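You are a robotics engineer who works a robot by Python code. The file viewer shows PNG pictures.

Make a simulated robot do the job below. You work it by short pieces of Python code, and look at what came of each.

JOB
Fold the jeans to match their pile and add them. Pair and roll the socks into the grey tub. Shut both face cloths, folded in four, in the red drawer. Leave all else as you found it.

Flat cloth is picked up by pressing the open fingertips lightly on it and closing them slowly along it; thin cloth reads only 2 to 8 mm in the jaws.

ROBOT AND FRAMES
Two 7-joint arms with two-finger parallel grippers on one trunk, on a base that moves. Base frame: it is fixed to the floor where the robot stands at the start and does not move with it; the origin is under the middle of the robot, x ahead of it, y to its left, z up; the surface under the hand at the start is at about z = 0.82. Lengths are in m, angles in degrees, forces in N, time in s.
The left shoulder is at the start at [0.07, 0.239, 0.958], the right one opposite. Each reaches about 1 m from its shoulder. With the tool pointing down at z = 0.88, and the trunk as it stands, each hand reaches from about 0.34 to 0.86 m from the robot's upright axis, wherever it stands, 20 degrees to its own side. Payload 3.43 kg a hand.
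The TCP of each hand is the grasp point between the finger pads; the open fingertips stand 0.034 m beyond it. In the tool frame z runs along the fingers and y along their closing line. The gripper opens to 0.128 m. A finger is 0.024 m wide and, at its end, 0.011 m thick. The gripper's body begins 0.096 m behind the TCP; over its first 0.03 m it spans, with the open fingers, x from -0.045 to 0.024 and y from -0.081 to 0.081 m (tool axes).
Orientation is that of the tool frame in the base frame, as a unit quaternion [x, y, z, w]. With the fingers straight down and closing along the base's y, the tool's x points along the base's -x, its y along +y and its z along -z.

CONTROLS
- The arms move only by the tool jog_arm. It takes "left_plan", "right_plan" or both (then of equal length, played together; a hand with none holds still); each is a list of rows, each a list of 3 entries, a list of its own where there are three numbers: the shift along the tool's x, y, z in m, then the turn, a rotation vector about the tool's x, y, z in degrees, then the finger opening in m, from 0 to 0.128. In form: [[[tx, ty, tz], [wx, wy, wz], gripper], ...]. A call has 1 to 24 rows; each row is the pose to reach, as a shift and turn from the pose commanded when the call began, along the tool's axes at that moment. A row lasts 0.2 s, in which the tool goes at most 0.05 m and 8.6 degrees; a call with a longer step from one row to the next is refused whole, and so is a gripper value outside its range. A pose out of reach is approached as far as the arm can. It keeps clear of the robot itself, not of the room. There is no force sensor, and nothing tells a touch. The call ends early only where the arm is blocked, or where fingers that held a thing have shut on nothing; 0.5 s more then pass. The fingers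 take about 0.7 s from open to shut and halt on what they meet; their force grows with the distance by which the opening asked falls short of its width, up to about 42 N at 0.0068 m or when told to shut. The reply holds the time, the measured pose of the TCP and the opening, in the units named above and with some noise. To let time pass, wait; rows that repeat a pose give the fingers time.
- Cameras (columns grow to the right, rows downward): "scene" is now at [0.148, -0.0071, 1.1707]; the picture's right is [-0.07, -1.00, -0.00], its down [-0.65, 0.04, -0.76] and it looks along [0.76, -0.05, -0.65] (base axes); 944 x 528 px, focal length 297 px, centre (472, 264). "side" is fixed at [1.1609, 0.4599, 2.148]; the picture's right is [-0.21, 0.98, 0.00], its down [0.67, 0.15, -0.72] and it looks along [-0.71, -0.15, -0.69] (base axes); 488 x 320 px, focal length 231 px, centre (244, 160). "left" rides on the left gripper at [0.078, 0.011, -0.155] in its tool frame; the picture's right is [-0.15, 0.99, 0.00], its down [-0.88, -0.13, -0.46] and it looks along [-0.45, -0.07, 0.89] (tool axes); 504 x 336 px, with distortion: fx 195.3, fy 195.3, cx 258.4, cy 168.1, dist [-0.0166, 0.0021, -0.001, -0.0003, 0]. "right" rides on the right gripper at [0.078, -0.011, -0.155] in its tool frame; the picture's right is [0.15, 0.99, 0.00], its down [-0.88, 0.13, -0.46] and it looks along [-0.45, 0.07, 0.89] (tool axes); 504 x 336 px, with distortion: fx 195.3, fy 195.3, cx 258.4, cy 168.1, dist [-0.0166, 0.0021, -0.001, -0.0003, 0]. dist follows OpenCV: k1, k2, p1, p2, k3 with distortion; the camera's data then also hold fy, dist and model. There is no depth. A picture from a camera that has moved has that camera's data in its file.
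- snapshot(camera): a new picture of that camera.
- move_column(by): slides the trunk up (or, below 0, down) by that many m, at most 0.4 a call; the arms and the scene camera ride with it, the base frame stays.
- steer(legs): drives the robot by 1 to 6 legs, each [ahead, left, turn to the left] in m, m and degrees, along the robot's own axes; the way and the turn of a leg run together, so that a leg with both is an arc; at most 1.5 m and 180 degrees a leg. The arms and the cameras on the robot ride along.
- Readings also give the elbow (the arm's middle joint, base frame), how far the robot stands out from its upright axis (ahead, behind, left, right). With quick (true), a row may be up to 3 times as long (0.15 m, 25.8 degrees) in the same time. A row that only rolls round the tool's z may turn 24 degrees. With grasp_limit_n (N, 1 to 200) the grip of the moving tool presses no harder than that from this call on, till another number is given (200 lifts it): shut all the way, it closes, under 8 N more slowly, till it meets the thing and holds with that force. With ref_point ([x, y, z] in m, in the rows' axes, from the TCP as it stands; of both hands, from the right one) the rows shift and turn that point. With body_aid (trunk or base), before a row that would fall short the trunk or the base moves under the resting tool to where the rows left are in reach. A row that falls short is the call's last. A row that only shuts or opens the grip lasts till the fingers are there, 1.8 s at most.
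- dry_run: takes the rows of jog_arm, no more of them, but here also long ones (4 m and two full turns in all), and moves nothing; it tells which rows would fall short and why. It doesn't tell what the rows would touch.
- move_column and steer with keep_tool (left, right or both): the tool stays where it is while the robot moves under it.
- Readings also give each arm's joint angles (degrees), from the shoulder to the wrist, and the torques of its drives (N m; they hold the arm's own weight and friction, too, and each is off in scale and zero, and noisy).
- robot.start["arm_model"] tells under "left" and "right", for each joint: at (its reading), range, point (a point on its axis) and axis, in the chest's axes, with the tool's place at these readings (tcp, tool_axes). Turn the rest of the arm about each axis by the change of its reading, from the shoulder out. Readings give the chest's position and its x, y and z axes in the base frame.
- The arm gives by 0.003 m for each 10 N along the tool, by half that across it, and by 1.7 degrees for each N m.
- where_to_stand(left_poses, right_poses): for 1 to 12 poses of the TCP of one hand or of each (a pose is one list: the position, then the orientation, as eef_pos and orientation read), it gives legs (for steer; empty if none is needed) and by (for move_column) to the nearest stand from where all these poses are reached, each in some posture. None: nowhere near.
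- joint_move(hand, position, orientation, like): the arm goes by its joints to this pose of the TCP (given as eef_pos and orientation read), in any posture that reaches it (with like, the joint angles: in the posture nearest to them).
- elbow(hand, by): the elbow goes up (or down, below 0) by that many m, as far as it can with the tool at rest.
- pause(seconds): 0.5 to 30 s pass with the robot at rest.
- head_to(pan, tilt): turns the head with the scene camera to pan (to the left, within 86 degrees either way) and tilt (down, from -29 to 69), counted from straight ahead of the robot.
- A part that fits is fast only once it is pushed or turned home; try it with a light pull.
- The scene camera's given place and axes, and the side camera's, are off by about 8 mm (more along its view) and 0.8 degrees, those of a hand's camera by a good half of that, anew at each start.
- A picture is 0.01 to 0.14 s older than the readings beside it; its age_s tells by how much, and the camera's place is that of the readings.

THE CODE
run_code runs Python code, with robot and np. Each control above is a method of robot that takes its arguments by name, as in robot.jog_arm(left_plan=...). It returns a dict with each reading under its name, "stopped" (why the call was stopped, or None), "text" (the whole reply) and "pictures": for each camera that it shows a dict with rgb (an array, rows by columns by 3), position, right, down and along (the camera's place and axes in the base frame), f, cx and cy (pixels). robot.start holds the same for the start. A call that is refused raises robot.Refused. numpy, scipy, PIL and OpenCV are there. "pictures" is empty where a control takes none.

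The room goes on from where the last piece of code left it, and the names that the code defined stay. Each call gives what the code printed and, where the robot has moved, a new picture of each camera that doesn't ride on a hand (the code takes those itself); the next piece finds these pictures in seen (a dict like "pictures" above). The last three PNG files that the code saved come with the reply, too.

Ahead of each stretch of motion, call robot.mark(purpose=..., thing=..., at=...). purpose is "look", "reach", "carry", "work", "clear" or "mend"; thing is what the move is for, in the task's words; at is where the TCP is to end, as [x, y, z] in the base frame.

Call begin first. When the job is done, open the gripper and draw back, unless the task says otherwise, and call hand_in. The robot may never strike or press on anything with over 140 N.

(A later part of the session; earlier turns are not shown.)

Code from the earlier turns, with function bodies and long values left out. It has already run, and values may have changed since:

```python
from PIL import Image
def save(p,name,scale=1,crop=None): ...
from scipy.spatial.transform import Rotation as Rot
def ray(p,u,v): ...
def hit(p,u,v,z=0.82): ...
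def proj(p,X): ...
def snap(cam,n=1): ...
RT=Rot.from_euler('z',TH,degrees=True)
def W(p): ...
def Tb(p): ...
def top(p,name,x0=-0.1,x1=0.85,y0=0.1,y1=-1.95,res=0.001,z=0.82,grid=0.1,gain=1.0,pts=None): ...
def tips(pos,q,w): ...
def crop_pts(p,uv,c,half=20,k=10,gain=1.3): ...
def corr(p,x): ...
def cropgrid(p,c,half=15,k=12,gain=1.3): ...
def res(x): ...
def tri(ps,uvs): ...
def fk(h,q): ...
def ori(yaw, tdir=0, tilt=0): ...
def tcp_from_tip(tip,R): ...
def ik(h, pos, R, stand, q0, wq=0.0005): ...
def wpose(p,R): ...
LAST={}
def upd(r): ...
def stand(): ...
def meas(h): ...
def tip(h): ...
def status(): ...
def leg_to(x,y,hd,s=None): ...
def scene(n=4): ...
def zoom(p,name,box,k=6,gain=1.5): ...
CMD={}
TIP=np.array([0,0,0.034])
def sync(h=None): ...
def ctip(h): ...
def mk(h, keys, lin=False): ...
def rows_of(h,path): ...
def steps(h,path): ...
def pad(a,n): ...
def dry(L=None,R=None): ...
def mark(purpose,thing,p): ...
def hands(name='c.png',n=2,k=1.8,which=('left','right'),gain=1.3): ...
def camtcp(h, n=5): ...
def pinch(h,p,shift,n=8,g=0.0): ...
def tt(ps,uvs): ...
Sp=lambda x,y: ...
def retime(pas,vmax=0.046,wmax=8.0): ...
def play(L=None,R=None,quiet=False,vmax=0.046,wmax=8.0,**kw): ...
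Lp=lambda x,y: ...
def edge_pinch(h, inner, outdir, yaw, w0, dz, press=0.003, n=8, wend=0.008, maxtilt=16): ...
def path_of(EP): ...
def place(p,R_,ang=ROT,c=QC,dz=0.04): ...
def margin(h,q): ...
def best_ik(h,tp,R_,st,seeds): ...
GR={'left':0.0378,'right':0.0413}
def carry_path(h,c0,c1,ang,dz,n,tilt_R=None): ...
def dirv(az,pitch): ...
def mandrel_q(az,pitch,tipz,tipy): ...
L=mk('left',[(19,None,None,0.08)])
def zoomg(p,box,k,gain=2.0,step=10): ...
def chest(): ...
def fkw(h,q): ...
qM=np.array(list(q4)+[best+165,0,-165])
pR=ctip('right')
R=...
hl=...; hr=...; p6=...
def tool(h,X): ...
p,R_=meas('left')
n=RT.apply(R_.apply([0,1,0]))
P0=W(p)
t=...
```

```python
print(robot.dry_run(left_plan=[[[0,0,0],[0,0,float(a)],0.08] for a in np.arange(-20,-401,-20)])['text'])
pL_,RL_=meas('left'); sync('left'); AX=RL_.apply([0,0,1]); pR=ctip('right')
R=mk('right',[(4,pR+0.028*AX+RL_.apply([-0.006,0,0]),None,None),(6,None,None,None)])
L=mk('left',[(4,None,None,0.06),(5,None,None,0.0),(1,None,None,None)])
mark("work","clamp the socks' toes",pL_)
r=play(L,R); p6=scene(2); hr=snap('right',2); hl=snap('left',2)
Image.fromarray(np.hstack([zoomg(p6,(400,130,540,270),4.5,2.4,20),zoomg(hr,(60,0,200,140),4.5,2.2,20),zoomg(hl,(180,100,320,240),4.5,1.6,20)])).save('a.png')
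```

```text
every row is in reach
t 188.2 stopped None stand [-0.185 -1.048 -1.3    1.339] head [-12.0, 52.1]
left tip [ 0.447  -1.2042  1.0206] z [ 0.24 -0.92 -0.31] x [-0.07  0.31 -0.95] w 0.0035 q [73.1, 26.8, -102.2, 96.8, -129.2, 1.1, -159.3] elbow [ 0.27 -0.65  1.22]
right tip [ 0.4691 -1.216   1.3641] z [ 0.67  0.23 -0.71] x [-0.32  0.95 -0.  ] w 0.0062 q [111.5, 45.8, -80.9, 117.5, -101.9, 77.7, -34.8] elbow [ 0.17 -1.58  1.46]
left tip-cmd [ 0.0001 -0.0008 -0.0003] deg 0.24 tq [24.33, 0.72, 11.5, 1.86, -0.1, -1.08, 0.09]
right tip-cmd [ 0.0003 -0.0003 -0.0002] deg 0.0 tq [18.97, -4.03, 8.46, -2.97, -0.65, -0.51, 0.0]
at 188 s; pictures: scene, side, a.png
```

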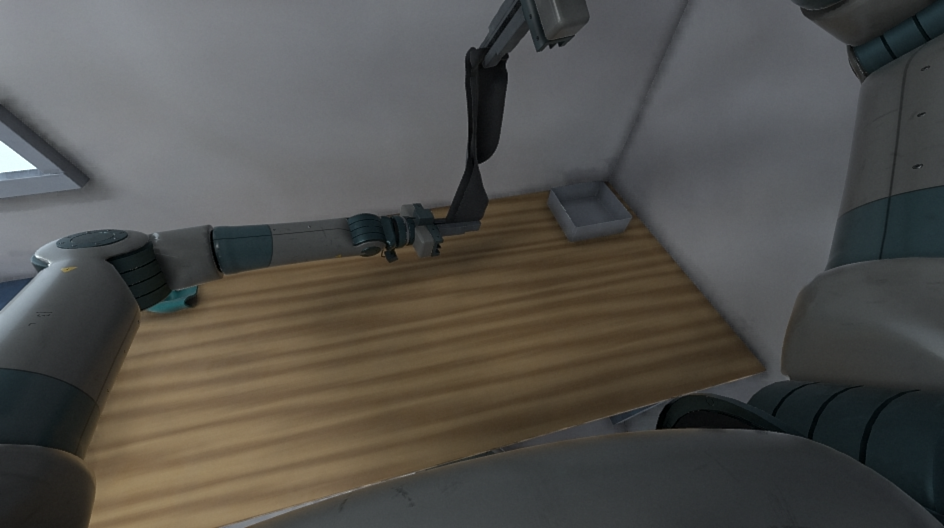

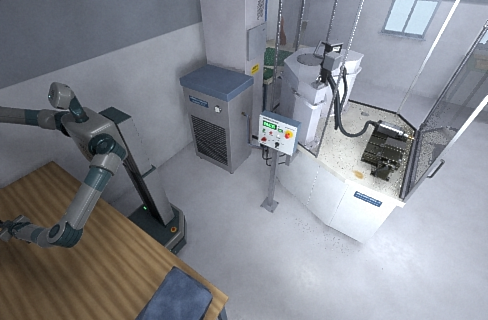

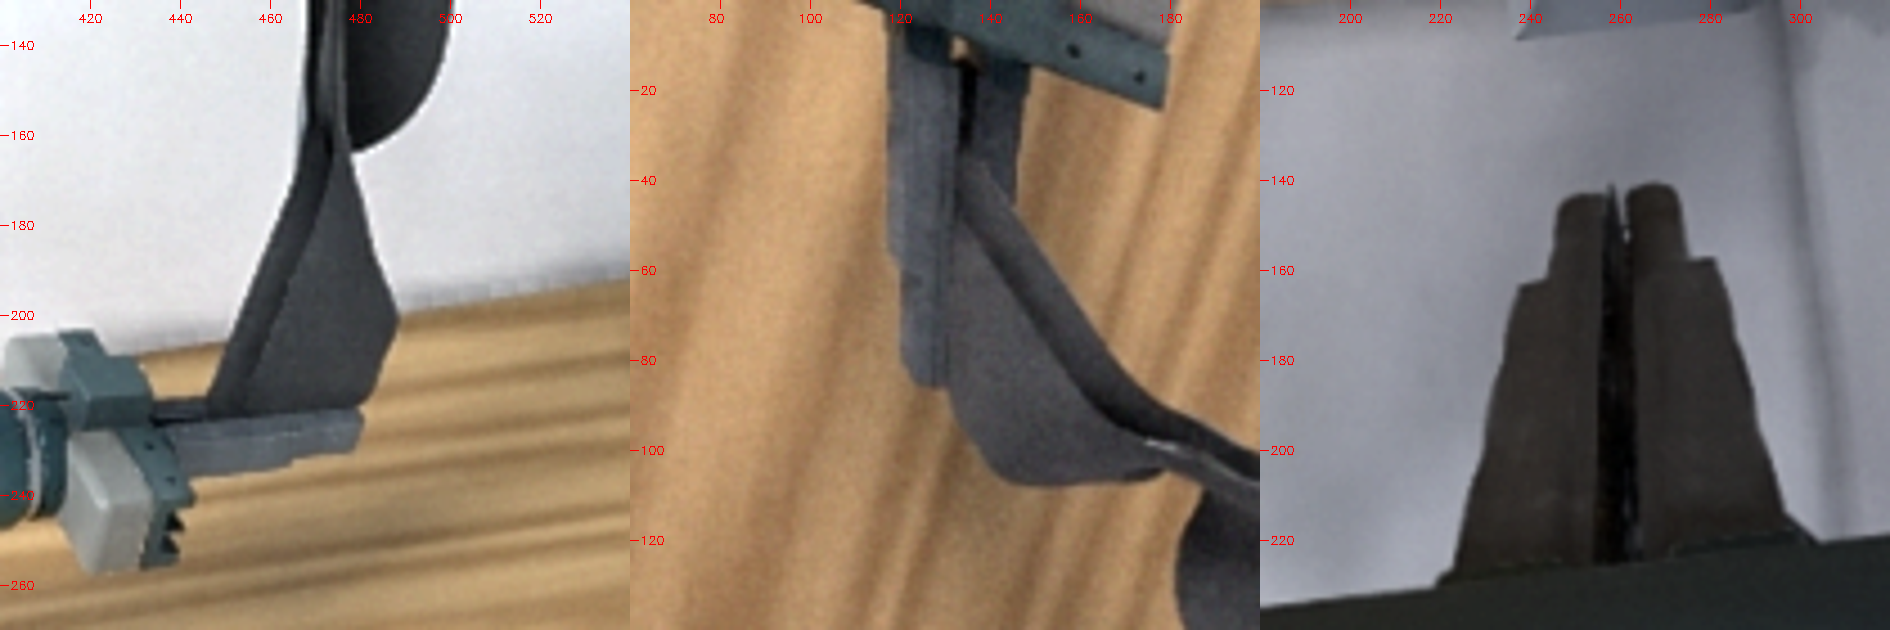

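```python
def wind(angles,grips,Rpath=None):
    kw=dict(left_plan=[[[0,0,0],[0,0,-float(a)],float(g)] for a,g in zip(angles,grips)])
    if Rpath: kw['right_plan']=rows_of('right',Rpath)
    r=upd(robot.jog_arm(**kw))
    CMD['left']=(CMD['left'][0],CMD['left'][1]*Rot.from_rotvec([0,0,-np.radians(angles[-1])])); GR['left']=grips[-1]
    if Rpath: CMD['right']=Rpath[-1][:2]; GR['right']=Rpath[-1][2]
    if r['stopped']: print('STOPPED',r['stopped']); sync()
    status(); return r
ang=np.arange(20,301,20.); take=np.interp(ang,[0,90,180,270,360],[0,0.012,0.04,0.07,0.105])
pR=ctip('right'); Rr=CMD['right'][1]; dn=(pL_+[0.01,-0.02,0]-pR); dn/=np.linalg.norm(dn)
Rp=[(pR+dn*s-Rr.apply(TIP),Rr,0.0) for s in take]
mark("work","roll the pair of socks",pL_)
r=wind(ang,[0.0]*len(ang),Rp); p6=scene(2); hr=snap('right',2); hl=snap('left',2)
Image.fromarray(np.hstack([zoomg(p6,(390,70,570,280),3.2,2.4,20),zoomg(hr,(40,0,300,210),3.2,2.2,20),zoomg(hl,(170,20,350,230),3.2,1.6,20)])).save('a.png')
```

```text
t 191.8 stopped None stand [-0.185 -1.048 -1.3    1.338] head [-12.0, 52.1]
left tip [ 0.447  -1.204   1.0218] z [ 0.24 -0.92 -0.31] x [ 0.81  0.37 -0.47] w 0.0035 q [45.6, 23.1, -60.9, 96.9, -102.5, 32.1, 91.1] elbow [ 0.19 -0.68  1.07]
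right tip [ 0.4644 -1.2108  1.2827] z [ 0.67  0.23 -0.71] x [-0.32  0.95 -0.  ] w 0.0062 q [104.8, 47.3, -84.6, 124.2, -111.5, 74.1, -28.7] elbow [ 0.17 -1.59  1.42]
at 193 s; pictures: scene, side, a.png
```

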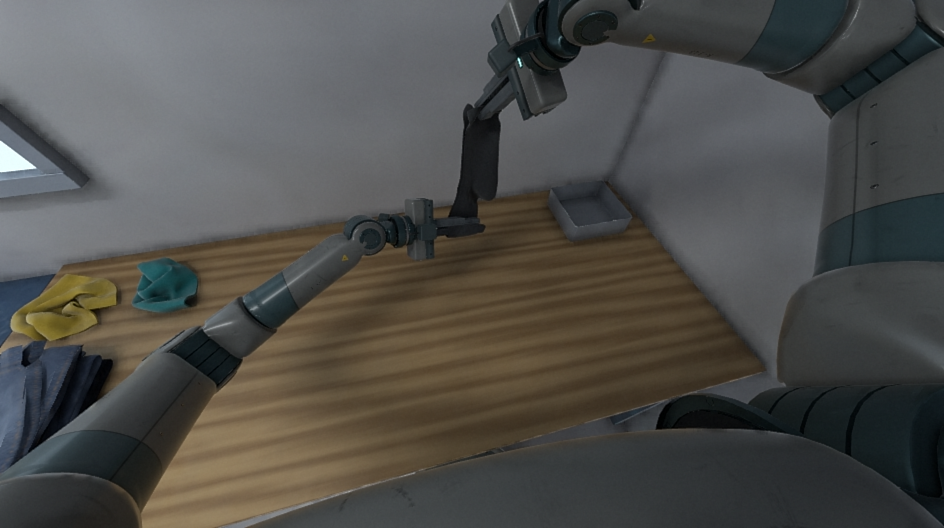

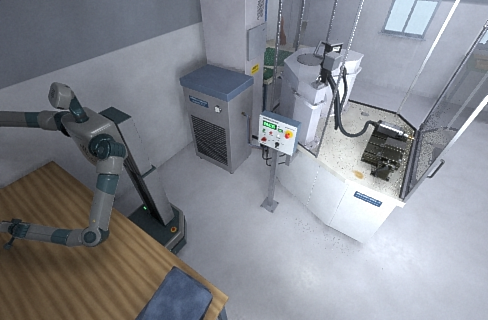

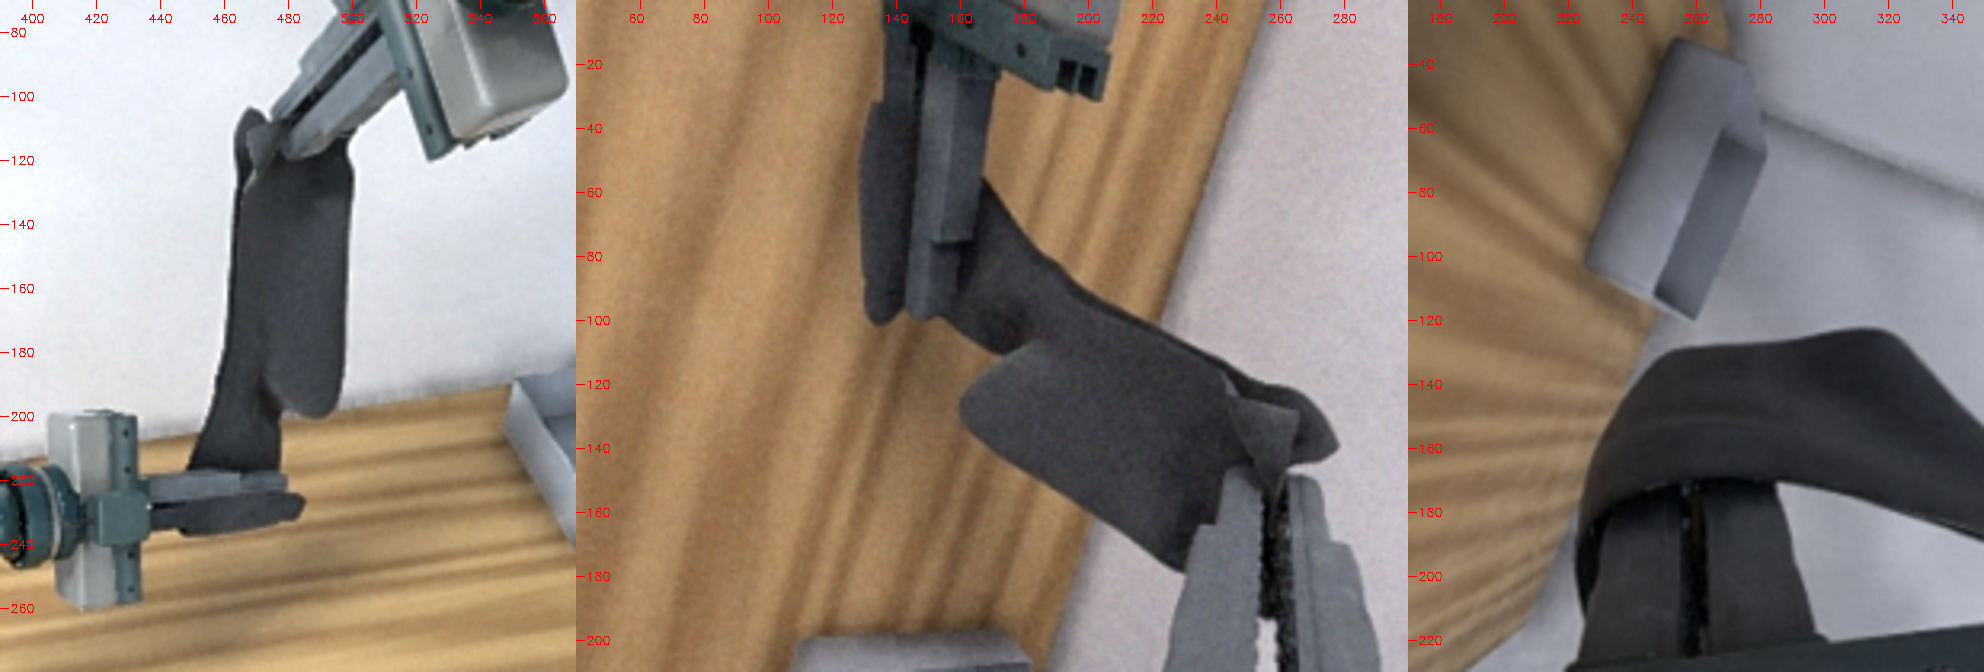

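```python
print(robot.dry_run(left_plan=[[[0,0,0],[0,0,float(a)],0.0] for a in np.arange(-20,-341,-20)])['text'])
q0=np.array(LAST['left_joint angles']); q1=np.array(list(qM[:4])+[150,0,166])
p0_,R0_,_=fkw('left',q0); prev=R0_; tot=0
for s in np.linspace(0,1,11):
    p,R_,pts=fkw('left',q0+(q1-q0)*s); tot+=np.degrees((prev.inv()*R_).as_rotvec()[2]); prev=R_
    print(round(tot),Tb(p+R_.apply(TIP)).round(3),(RT.inv()*R_).apply([0,0,1]).round(2),Tb(pts[3]).round(2))
```

```text
left hand would fall short: row 6, 7, 8, 9, 10, 11, 12, 13, 14 (row 6: the arm would meet the robot's body; short by 0.0 m and 15.0 degrees; another posture of the arm reaches the last pose; with body_aid the robot looks for a place from which the rows are in reach)
0 [ 0.445 -1.203  1.025] [ 0.24 -0.92 -0.31] [ 0.19 -0.68  1.07]
-27 [ 0.4   -1.227  1.061] [ 0.08 -0.98 -0.18] [ 0.2  -0.67  1.08]
-56 [ 0.376 -1.239  1.102] [-0.   -1.   -0.03] [ 0.21 -0.67  1.09]
-85 [ 0.374 -1.242  1.137] [-0.01 -1.    0.09] [ 0.22 -0.67  1.11]
-115 [ 0.39  -1.242  1.157] [ 0.05 -0.98  0.17] [ 0.23 -0.67  1.12]
-146 [ 0.414 -1.24   1.159] [ 0.14 -0.97  0.18] [ 0.24 -0.67  1.14]
-176 [ 0.439 -1.236  1.143] [ 0.24 -0.96  0.13] [ 0.25 -0.67  1.15]
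-206 [ 0.457 -1.231  1.114] [ 0.3  -0.95  0.02] [ 0.26 -0.66  1.17]
-237 [ 0.464 -1.223  1.079] [ 0.32 -0.94 -0.1 ] [ 0.26 -0.66  1.19]
-267 [ 0.459 -1.214  1.045] [ 0.29 -0.93 -0.22] [ 0.27 -0.66  1.2 ]
-298 [ 0.447 -1.203  1.02 ] [ 0.24 -0.92 -0.31] [ 0.27 -0.66  1.22]
at 193 s; pictures: scene, side
```

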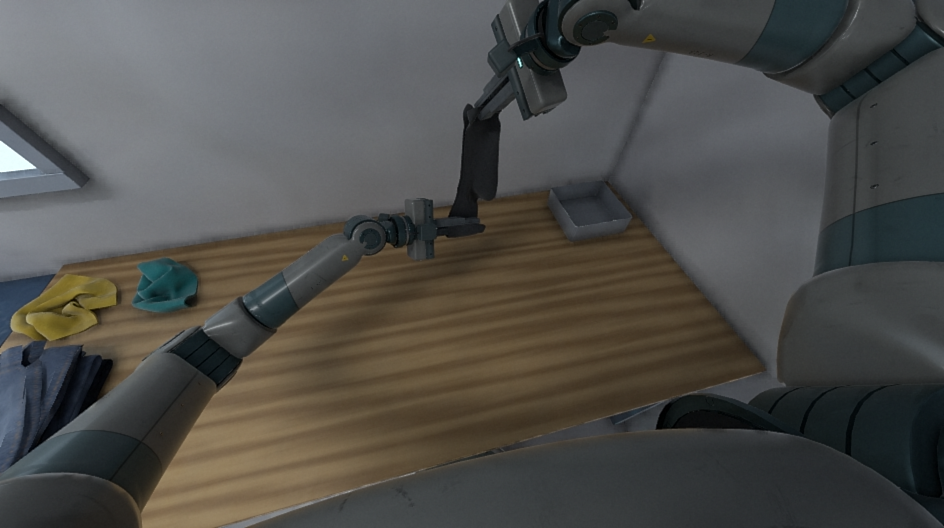

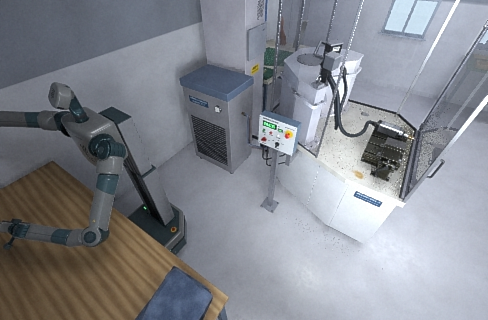

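```python
pL_,RL_=meas('left'); AX=RL_.apply([0,0,1]); C=tip('left')-0.025*AX
fw=np.array([-AX[1],AX[0],0]); fw/=np.linalg.norm(fw); up=np.cross(fw,-AX); up*=np.sign(up[2]); print(fw,up)
pR=ctip('right'); print('now: axial',(pR-C)@AX,'up',(pR-C)@up,'fw',(pR-C)@fw)
keys=[]
for ph,a_,tl in((25,-0.025,38),(50,-0.005,30),(75,0.01,22),(100,0.02,15)):
    r0=0.022; Lf=0.243-r0*np.radians(ph); f=np.radians(ph)
    tang=C+r0*(np.cos(f)*fw+np.sin(f)*up); d=np.cos(f)*up-np.sin(f)*fw
    keys.append((3,tang+Lf*d+a_*AX,ori(106,16,tl),None)); print(keys[-1][1])
R=mk('right',keys)
t=dry(None,R)
if 'every row' in t:
    mark("work","roll the pair of socks",R[-1][0])
    r=play(None,R); p6=scene(2); hr=snap('right',2); hl=snap('left',2)
    Image.fromarray(np.hstack([zoomg(p6,(390,160,570,370),3.2,2.4,20),zoomg(hr,(200,0,460,210),3.2,2.2,20),zoomg(hl,(170,20,350,230),3.2,1.6,20)])).save('a.png')
```

```text
[0.9676 0.2525 0.    ] [ 0.0784 -0.3002  0.9507]
now: axial -0.046550978327570096 up 0.2514730448975093 fw 0.014901078872209412
[ 0.3761 -1.2442  1.2472]
[ 0.3002 -1.2644  1.1838]
[ 0.2547 -1.264   1.0993]
[ 0.246  -1.2471  1.0101]
right max step [0.033 2.667] rows 12
right hand would fall short: row 6, 7, 8, 9, 10, 11, 12 (row 6: joint 4 at its end (1 is at the shoulder); short by 0.012 m and 1.0 degrees; the last pose is in reach with the trunk moved by 0.05 m; with body_aid the robot looks for a place from which the rows are in reach)
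at 193 s; pictures: scene, side
```

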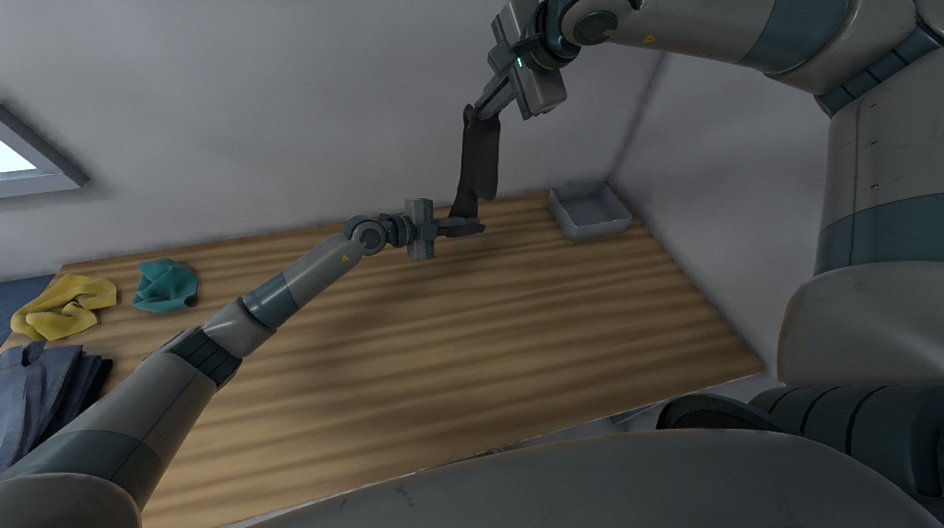

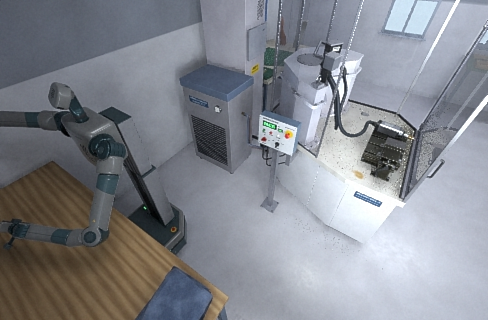

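```python
keys=[]
for ph,a_,tl in((25,-0.025,25),(50,-0.005,10),(75,0.01,3),(100,0.02,0)):
    r0=0.022; Lf=0.243-r0*np.radians(ph); f=np.radians(ph)
    tang=C+r0*(np.cos(f)*fw+np.sin(f)*up); d=np.cos(f)*up-np.sin(f)*fw
    keys.append((3,tang+Lf*d+a_*AX,ori(106,16,tl),None))
R=mk('right',keys)
t=dry(None,R)
if 'every row' in t:
    mark("work","roll the pair of socks",R[-1][0])
    r=play(None,R); p6=scene(2); hr=snap('right',2); hl=snap('left',2)
    Image.fromarray(np.hstack([zoomg(p6,(390,160,570,370),3.2,2.4,20),zoomg(hr,(240,0,500,210),3.2,2.2,20),zoomg(hl,(170,20,350,230),3.2,1.6,20)])).save('a.png')
```

```text
right max step [0.033 6.764] rows 12
every row is in reach
t 195.7 stopped None stand [-0.185 -1.048 -1.3    1.338] head [-12.0, 52.1]
left tip [ 0.4455 -1.2044  1.0201] z [ 0.24 -0.92 -0.31] x [ 0.81  0.37 -0.46] w 0.0035 q [45.4, 23.1, -61.0, 97.1, -102.9, 32.0, 91.2] elbow [ 0.19 -0.68  1.06]
right tip [ 0.2459 -1.2461  1.0101] z [ 0.  0. -1.] x [-0.27  0.96  0.  ] w 0.0066 q [89.3, 45.4, -99.9, 134.0, -98.1, 82.6, -17.9] elbow [ 0.19 -1.58  1.33]
right tip-cmd [-0.0002  0.001  -0.    ] deg 0.43 tq [15.79, 0.78, 6.03, 1.87, 0.73, 0.38, 0.01]
at 196 s; pictures: scene, side, a.png
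```

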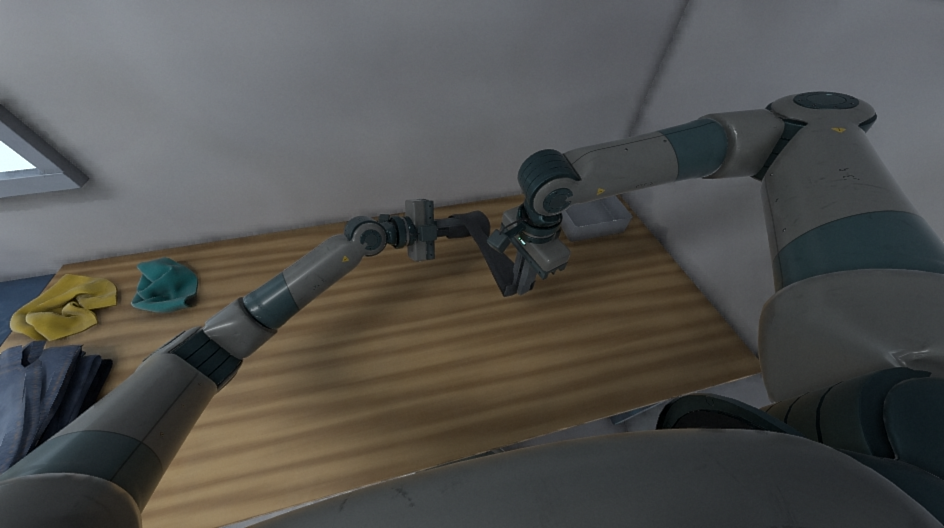

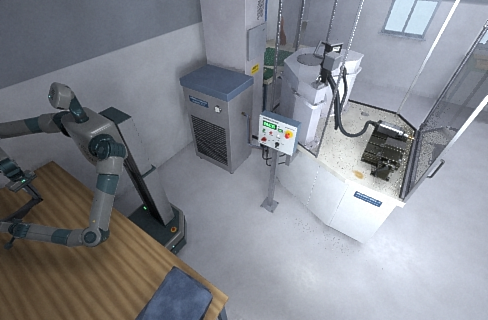

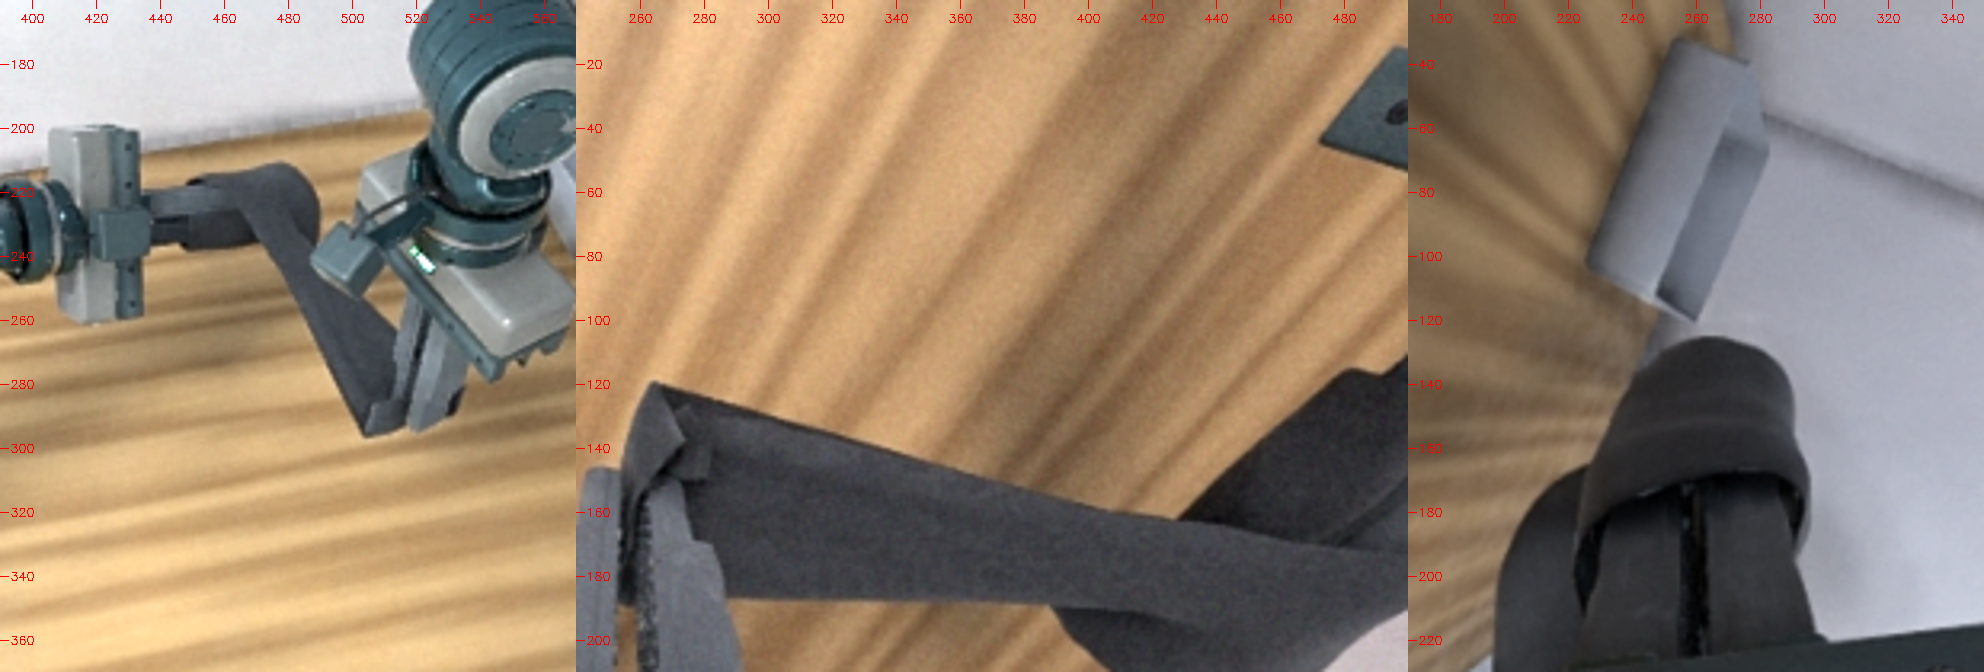

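```python
def arcpt(ph,a_,Lf):
    f=np.radians(ph); return C+0.022*(np.cos(f)*fw+np.sin(f)*up)+Lf*(np.cos(f)*up-np.sin(f)*fw)+a_*AX
k1=arcpt(108,-0.055,0.185); print(k1)
R=mk('right',[(5,k1,ori(106),None)])
t=dry(None,R)
mark("work","roll the pair of socks",R[-1][0])
r=play(None,R); p6=scene(2); hr=snap('right',2); hl=snap('left',2)
Image.fromarray(np.hstack([zoomg(p6,(390,160,570,370),3.2,2.4,20),zoomg(hr,(240,40,500,250),3.2,2.2,20),zoomg(hl,(170,20,350,230),3.2,1.6,20)])).save('a.png')
```

```text
[ 0.2481 -1.1657  1.0121]
right max step [0.016 0.   ] rows 5
every row is in reach
t 197.2 stopped None stand [-0.185 -1.048 -1.3    1.339] head [-12.0, 52.1]
left tip [ 0.4465 -1.2033  1.021 ] z [ 0.24 -0.92 -0.31] x [ 0.81  0.37 -0.46] w 0.0035 q [45.4, 23.1, -60.9, 96.9, -102.4, 31.9, 90.7] elbow [ 0.19 -0.68  1.07]
right tip [ 0.2483 -1.1651  1.0122] z [-0.  0. -1.] x [-0.27  0.96  0.  ] w 0.0062 q [88.7, 32.6, -98.6, 130.2, -97.2, 83.5, -8.9] elbow [ 0.25 -1.5   1.33]
right tip-cmd [0.0001 0.0005 0.0001] deg 0.29 tq [18.48, -1.16, 7.35, 1.3, 0.27, -0.17, -0.08]
at 197 s; pictures: scene, side, a.png
```

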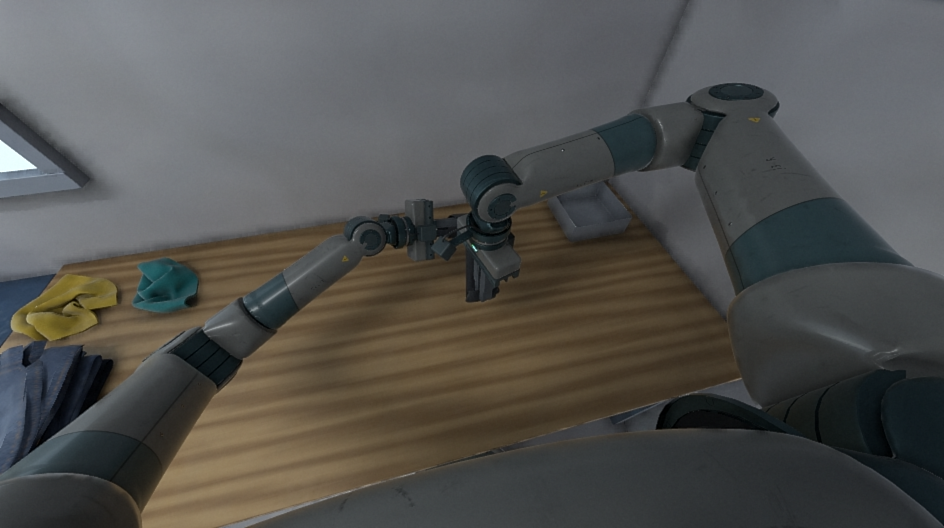

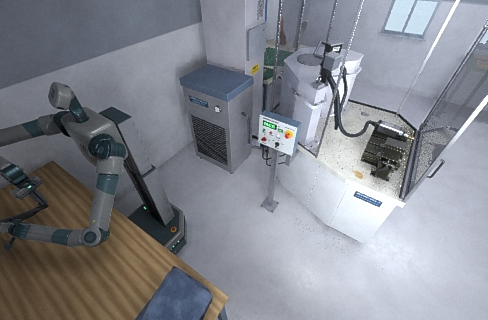

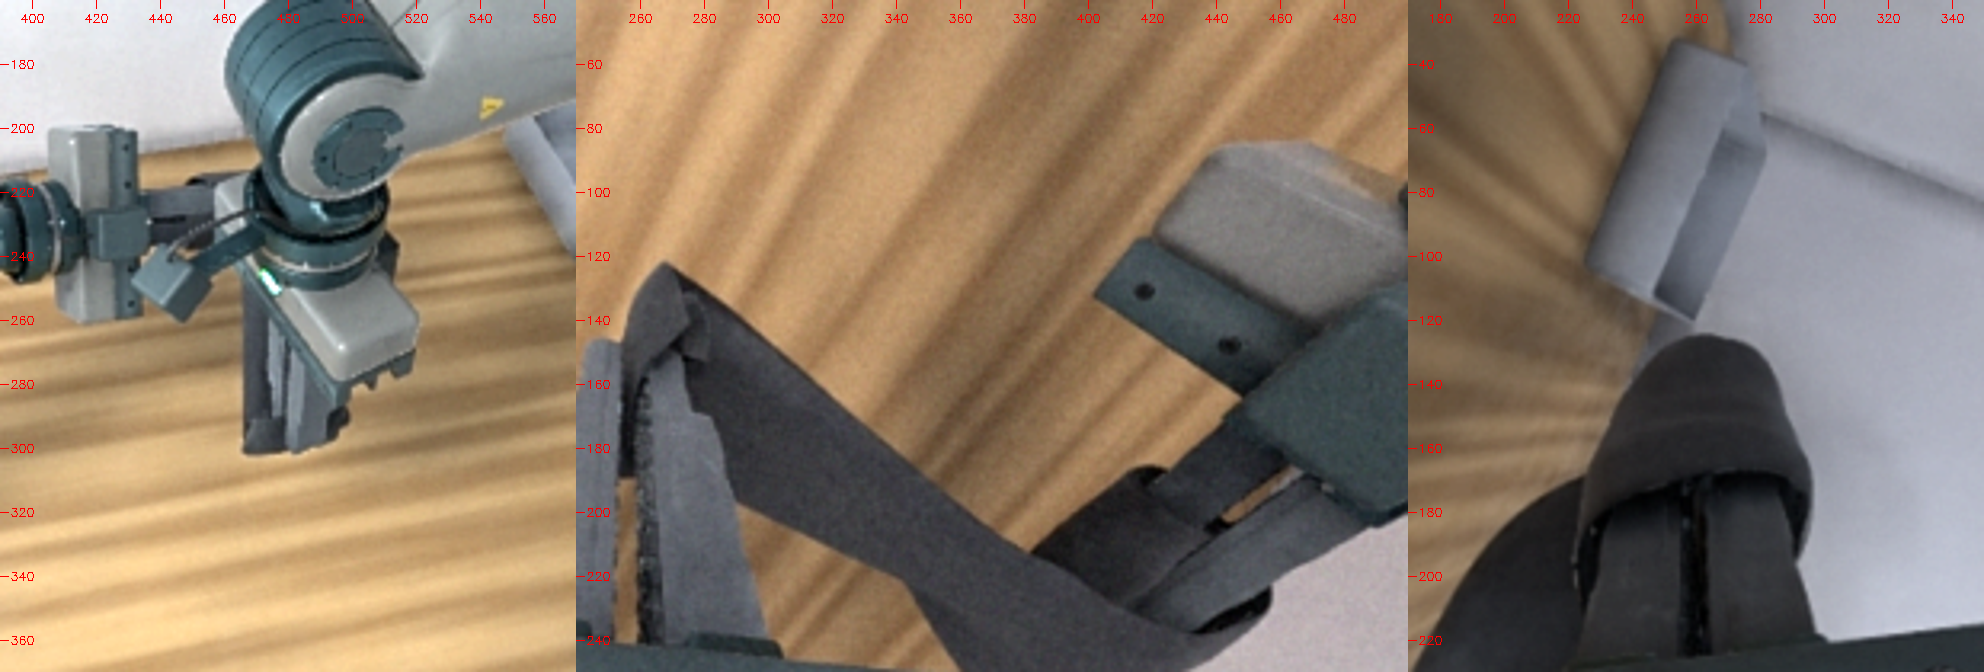

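```python
k2=arcpt(120,-0.05,0.168)
R=mk('right',[(3,k2,None,None),(2,None,None,0.04),(3,k2+[-0.01,-0.03,0.06],None,0.07),(6,[0.36,-1.37,1.10],ori(106),0.11)])
t=dry(None,R)
mark("clear","the socks' cuffs",R[-1][0])
r=play(None,R); p6=scene(2); hr=snap('right',2); hl=snap('left',2)
Image.fromarray(np.hstack([zoomg(p6,(390,160,570,370),3.2,2.4,20),zoomg(hr,(200,0,460,210),3.2,2.2,20),zoomg(hl,(140,20,320,230),3.2,1.6,20)])).save('a.png')
```

```text
right max step [0.051 0.   ] rows 14
every row is in reach
t 201.5 stopped None stand [-0.185 -1.048 -1.3    1.339] head [-12.0, 52.1]
left tip [ 0.4467 -1.2042  1.0209] z [ 0.24 -0.92 -0.31] x [ 0.81  0.36 -0.47] w 0.0035 q [45.5, 23.1, -60.9, 96.8, -102.3, 32.0, 90.7] elbow [ 0.19 -0.68  1.07]
right tip [ 0.3601 -1.3698  1.0997] z [ 0. -0. -1.] x [-0.28  0.96 -0.  ] w 0.1104 q [97.1, 55.3, -94.2, 112.6, -85.9, 89.9, -50.1] elbow [ 0.14 -1.63  1.37]
right tip-cmd [ 0.0001  0.0002 -0.0003] deg 0.16 tq [17.95, -2.91, 8.67, -0.95, -0.16, 0.02, 0.0]
at 203 s; pictures: scene, side, a.png
```

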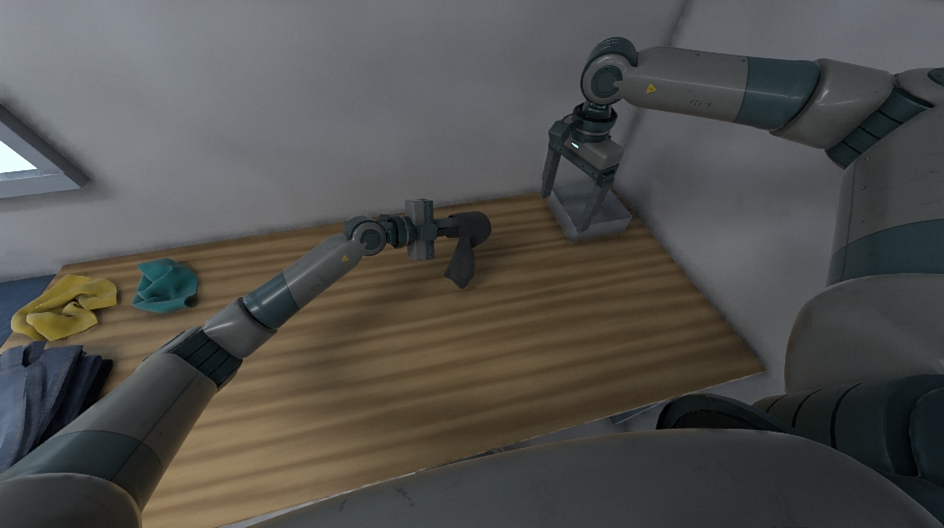

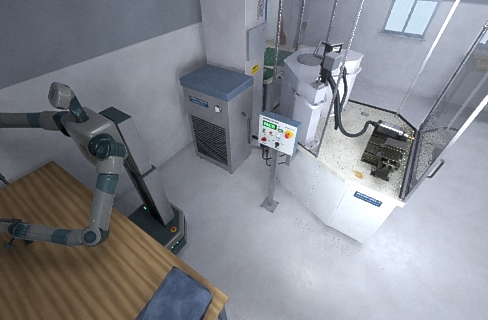

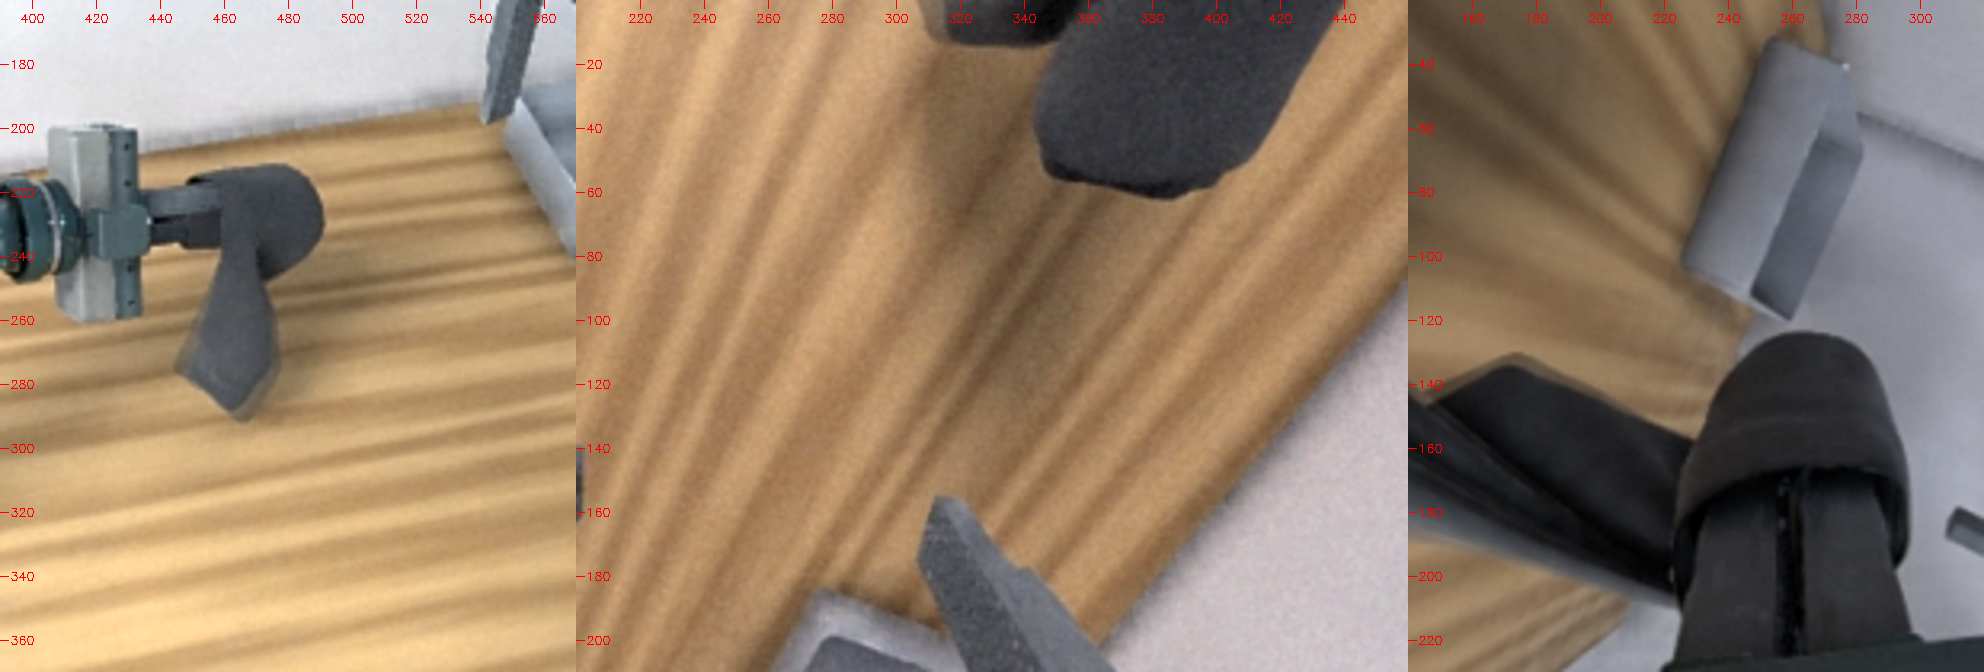

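```python
mark("work","roll the pair of socks",pL_)
r=upd(robot.jog_arm(left_plan=[[[0,0,0],[0,0,0],0.009]])); GR['left']=0.009
q1=np.array(list(qM[:4])+[150,0,164]); p,R_,_=fkw('left',q1)
r=upd(robot.joint_move(hand='left',position=[float(x) for x in p],orientation=[float(x) for x in R_.as_quat()],like=[float(x) for x in q1])); sync('left'); status()
p6=scene(3); hr=snap('right',2); hl=snap('left',2)
Image.fromarray(np.hstack([zoomg(p6,(410,185,530,305),5.5,2.6,20),zoomg(hr,(260,0,460,210),3.143,2.2,20)[:660],zoomg(hl,(170,60,350,270),3.143,1.8,20)[:660]])).save('a.png')
```

```text
Traceback (most recent call last):
  File "code77", line 5, in <module>
    r=upd(robot.joint_move(hand='left',position=[float(x) for x in p],orientation=[float(x) for x in R_.as_quat()],like=[float(x) for x in q1])); sync('left'); status()
          ~~~~~~~~~~~~~~~~^^^^^^^^^^^^^^^^^^^^^^^^^^^^^^^^^^^^^^^^^^^^^^^^^^^^^^^^^^^^^^^^^^^^^^^^^^^^^^^^^^^^^^^^^^^^^^^^^^^^^^^^^^^^^^^^^^^^^
Refused: it found no way there; nothing moved
at 204 s; pictures: scene, side
```

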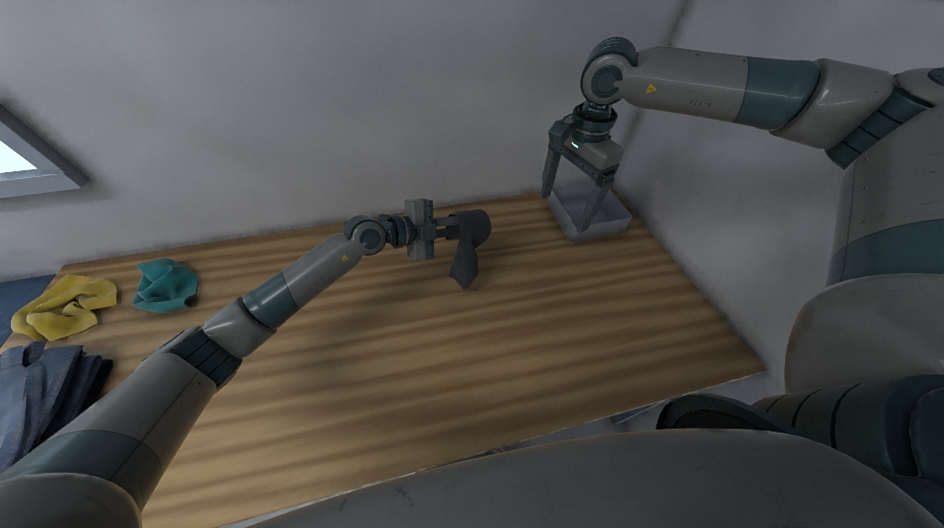

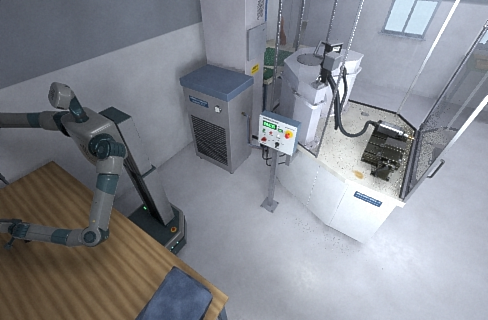

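```python
def jm(h,q):
    p,R_,_=fkw(h,q)
    try:
        r=upd(robot.joint_move(hand=h,position=[float(x) for x in p],orientation=[float(x) for x in R_.as_quat()],like=[float(x) for x in q])); sync(h); status(); return True
    except robot.Refused as e:
        print('refused',np.round(q),e); return False
for q5,q7 in((10,160),(-40,160),(-80,160)):
    if jm('left',np.array(list(qM[:4])+[q5,0,q7])): break
p6=scene(2); hr=snap('right',1); hl=snap('left',1)
def three(a,b,c,name='a.png'):
    H=min(x.shape[0] for x in(a,b,c)); Image.fromarray(np.hstack([x[:H] for x in(a,b,c)])).save(name)
three(zoomg(p6,(410,185,530,305),5.5,2.6,20),zoomg(hr,(260,0,460,210),3.143,2.2,20),zoomg(hl,(170,60,350,270),3.143,1.8,20))
```

```text
refused [  73.   27. -103.   96.   10.    0.  160.] it found no way there; nothing moved
t 209.1 stopped None stand [-0.185 -1.048 -1.3    1.338] head [-12.0, 52.1]
left tip [ 0.4467 -1.2033  1.0202] z [ 0.24 -0.92 -0.31] x [-0.77  0.02 -0.64] w 0.009 q [74.3, 26.7, -103.9, 97.0, -39.5, -1.0, 159.8] elbow [ 0.27 -0.66  1.22]
right tip [ 0.3601 -1.3696  1.0997] z [ 0.  0. -1.] x [-0.28  0.96  0.  ] w 0.1104 q [97.1, 55.3, -94.1, 112.6, -85.9, 90.0, -50.1] elbow [ 0.14 -1.63  1.37]
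at 210 s; pictures: scene, side, a.png
```

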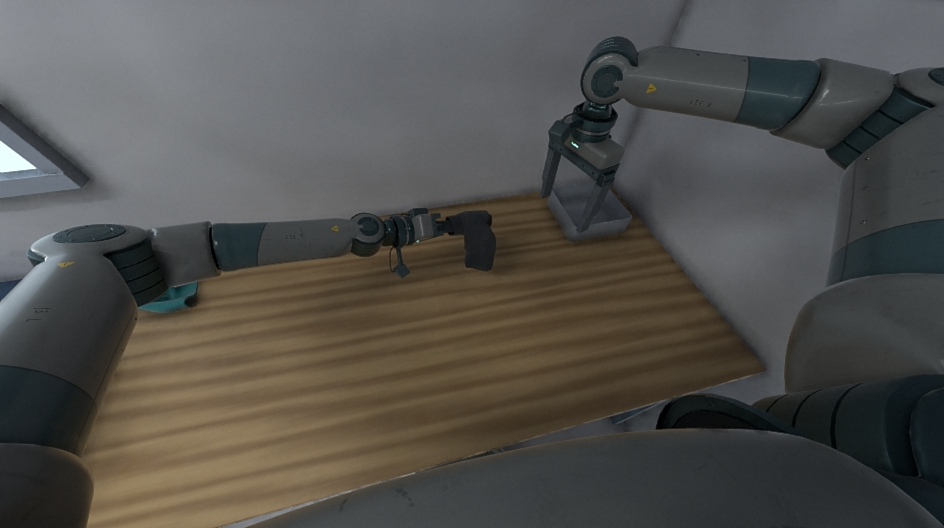

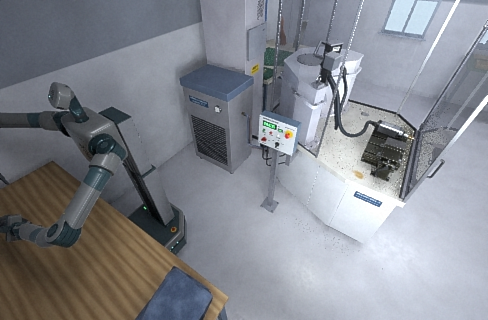

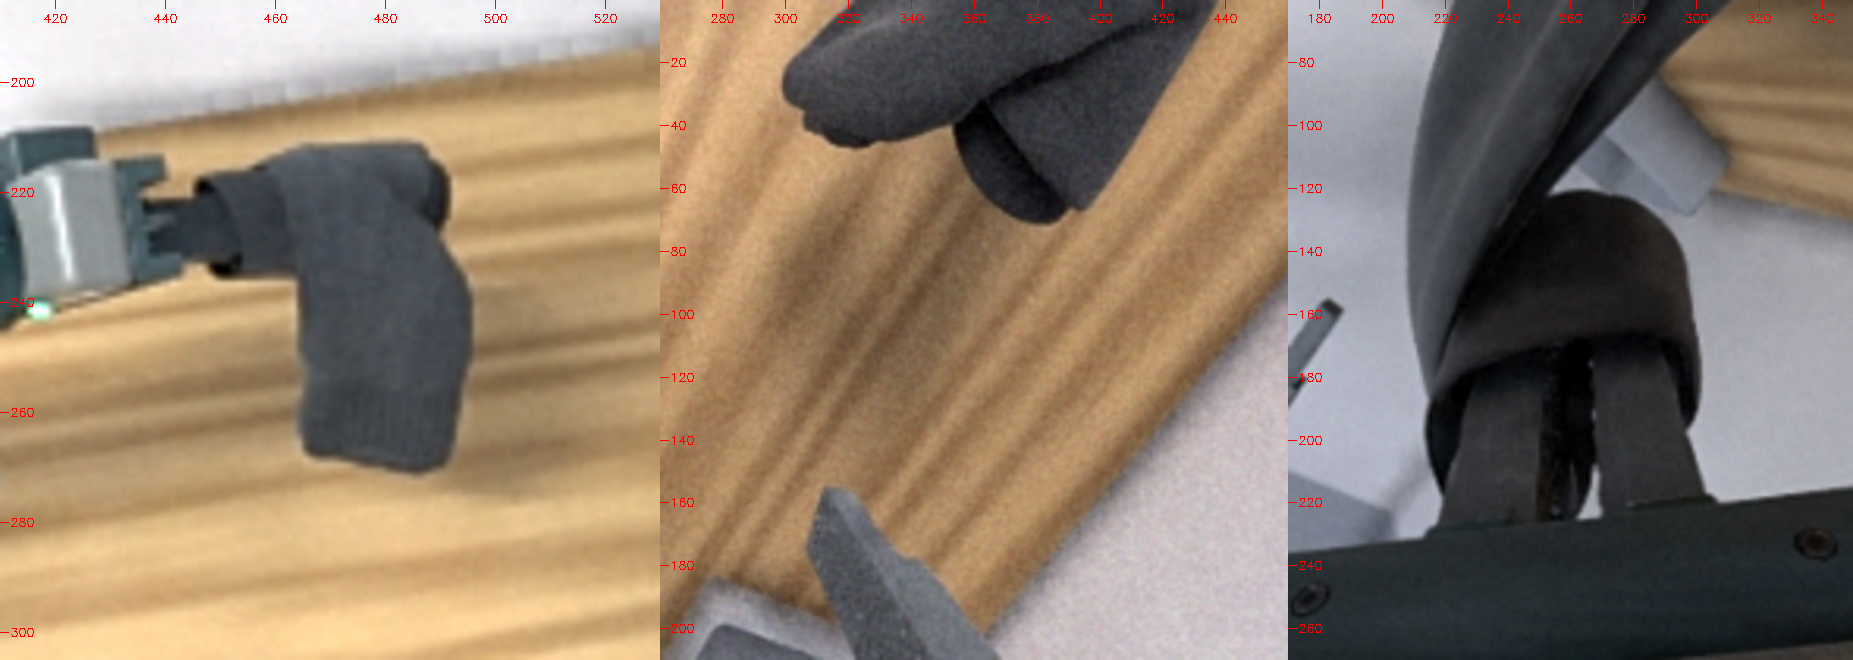

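```python
import inspect
status()
print(qM,AX,C,fw,up)
s=scene(1)
zoom(s,'a.png',(272,100,672,400),3,1.0)
hands('b.png',1,2)
```

```text
t 209.1 stopped None stand [-0.185 -1.048 -1.3    1.338] head [-12.0, 52.1]
left tip [ 0.4467 -1.2033  1.0202] z [ 0.24 -0.92 -0.31] x [-0.77  0.02 -0.64] w 0.009 q [74.3, 26.7, -103.9, 97.0, -39.5, -1.0, 159.8] elbow [ 0.27 -0.66  1.22]
right tip [ 0.3601 -1.3696  1.0997] z [ 0.  0. -1.] x [-0.28  0.96  0.  ] w 0.1104 q [97.1, 55.3, -94.1, 112.6, -85.9, 90.0, -50.1] elbow [ 0.14 -1.63  1.37]
[  73.4528   26.5306 -103.0036   96.051  -123.        0.     -165.    ] [ 0.2401 -0.9198 -0.3103] [ 0.441  -1.181   1.0295] [0.9676 0.2525 0.    ] [ 0.0784 -0.3002  0.9507]
at 210 s; pictures: a.png
```

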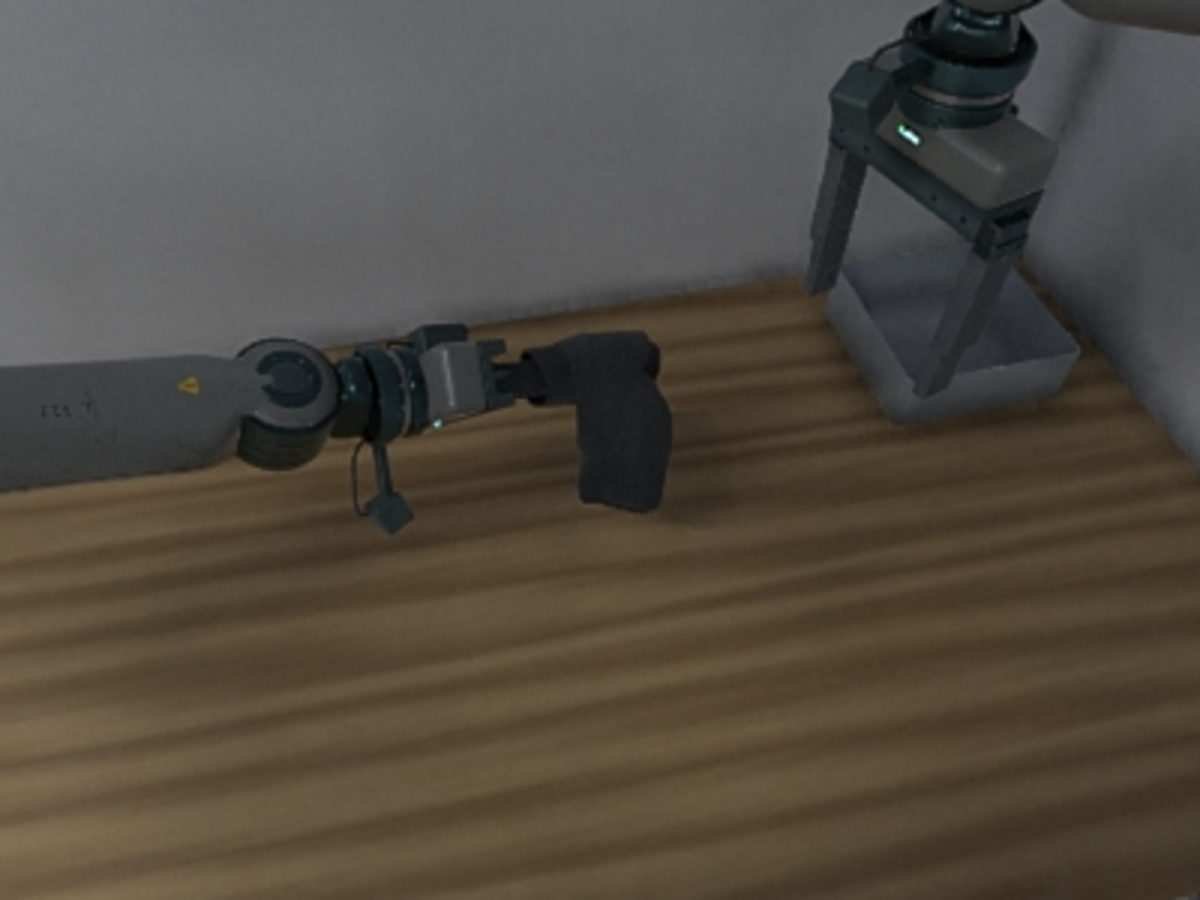

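```python
ps=hands('c.png',2,1.8,gain=1.8)
zoom(s,'a.png',(420,190,520,290),9,2.2)
```

```text
at 210 s; pictures: c.png, a.png
```

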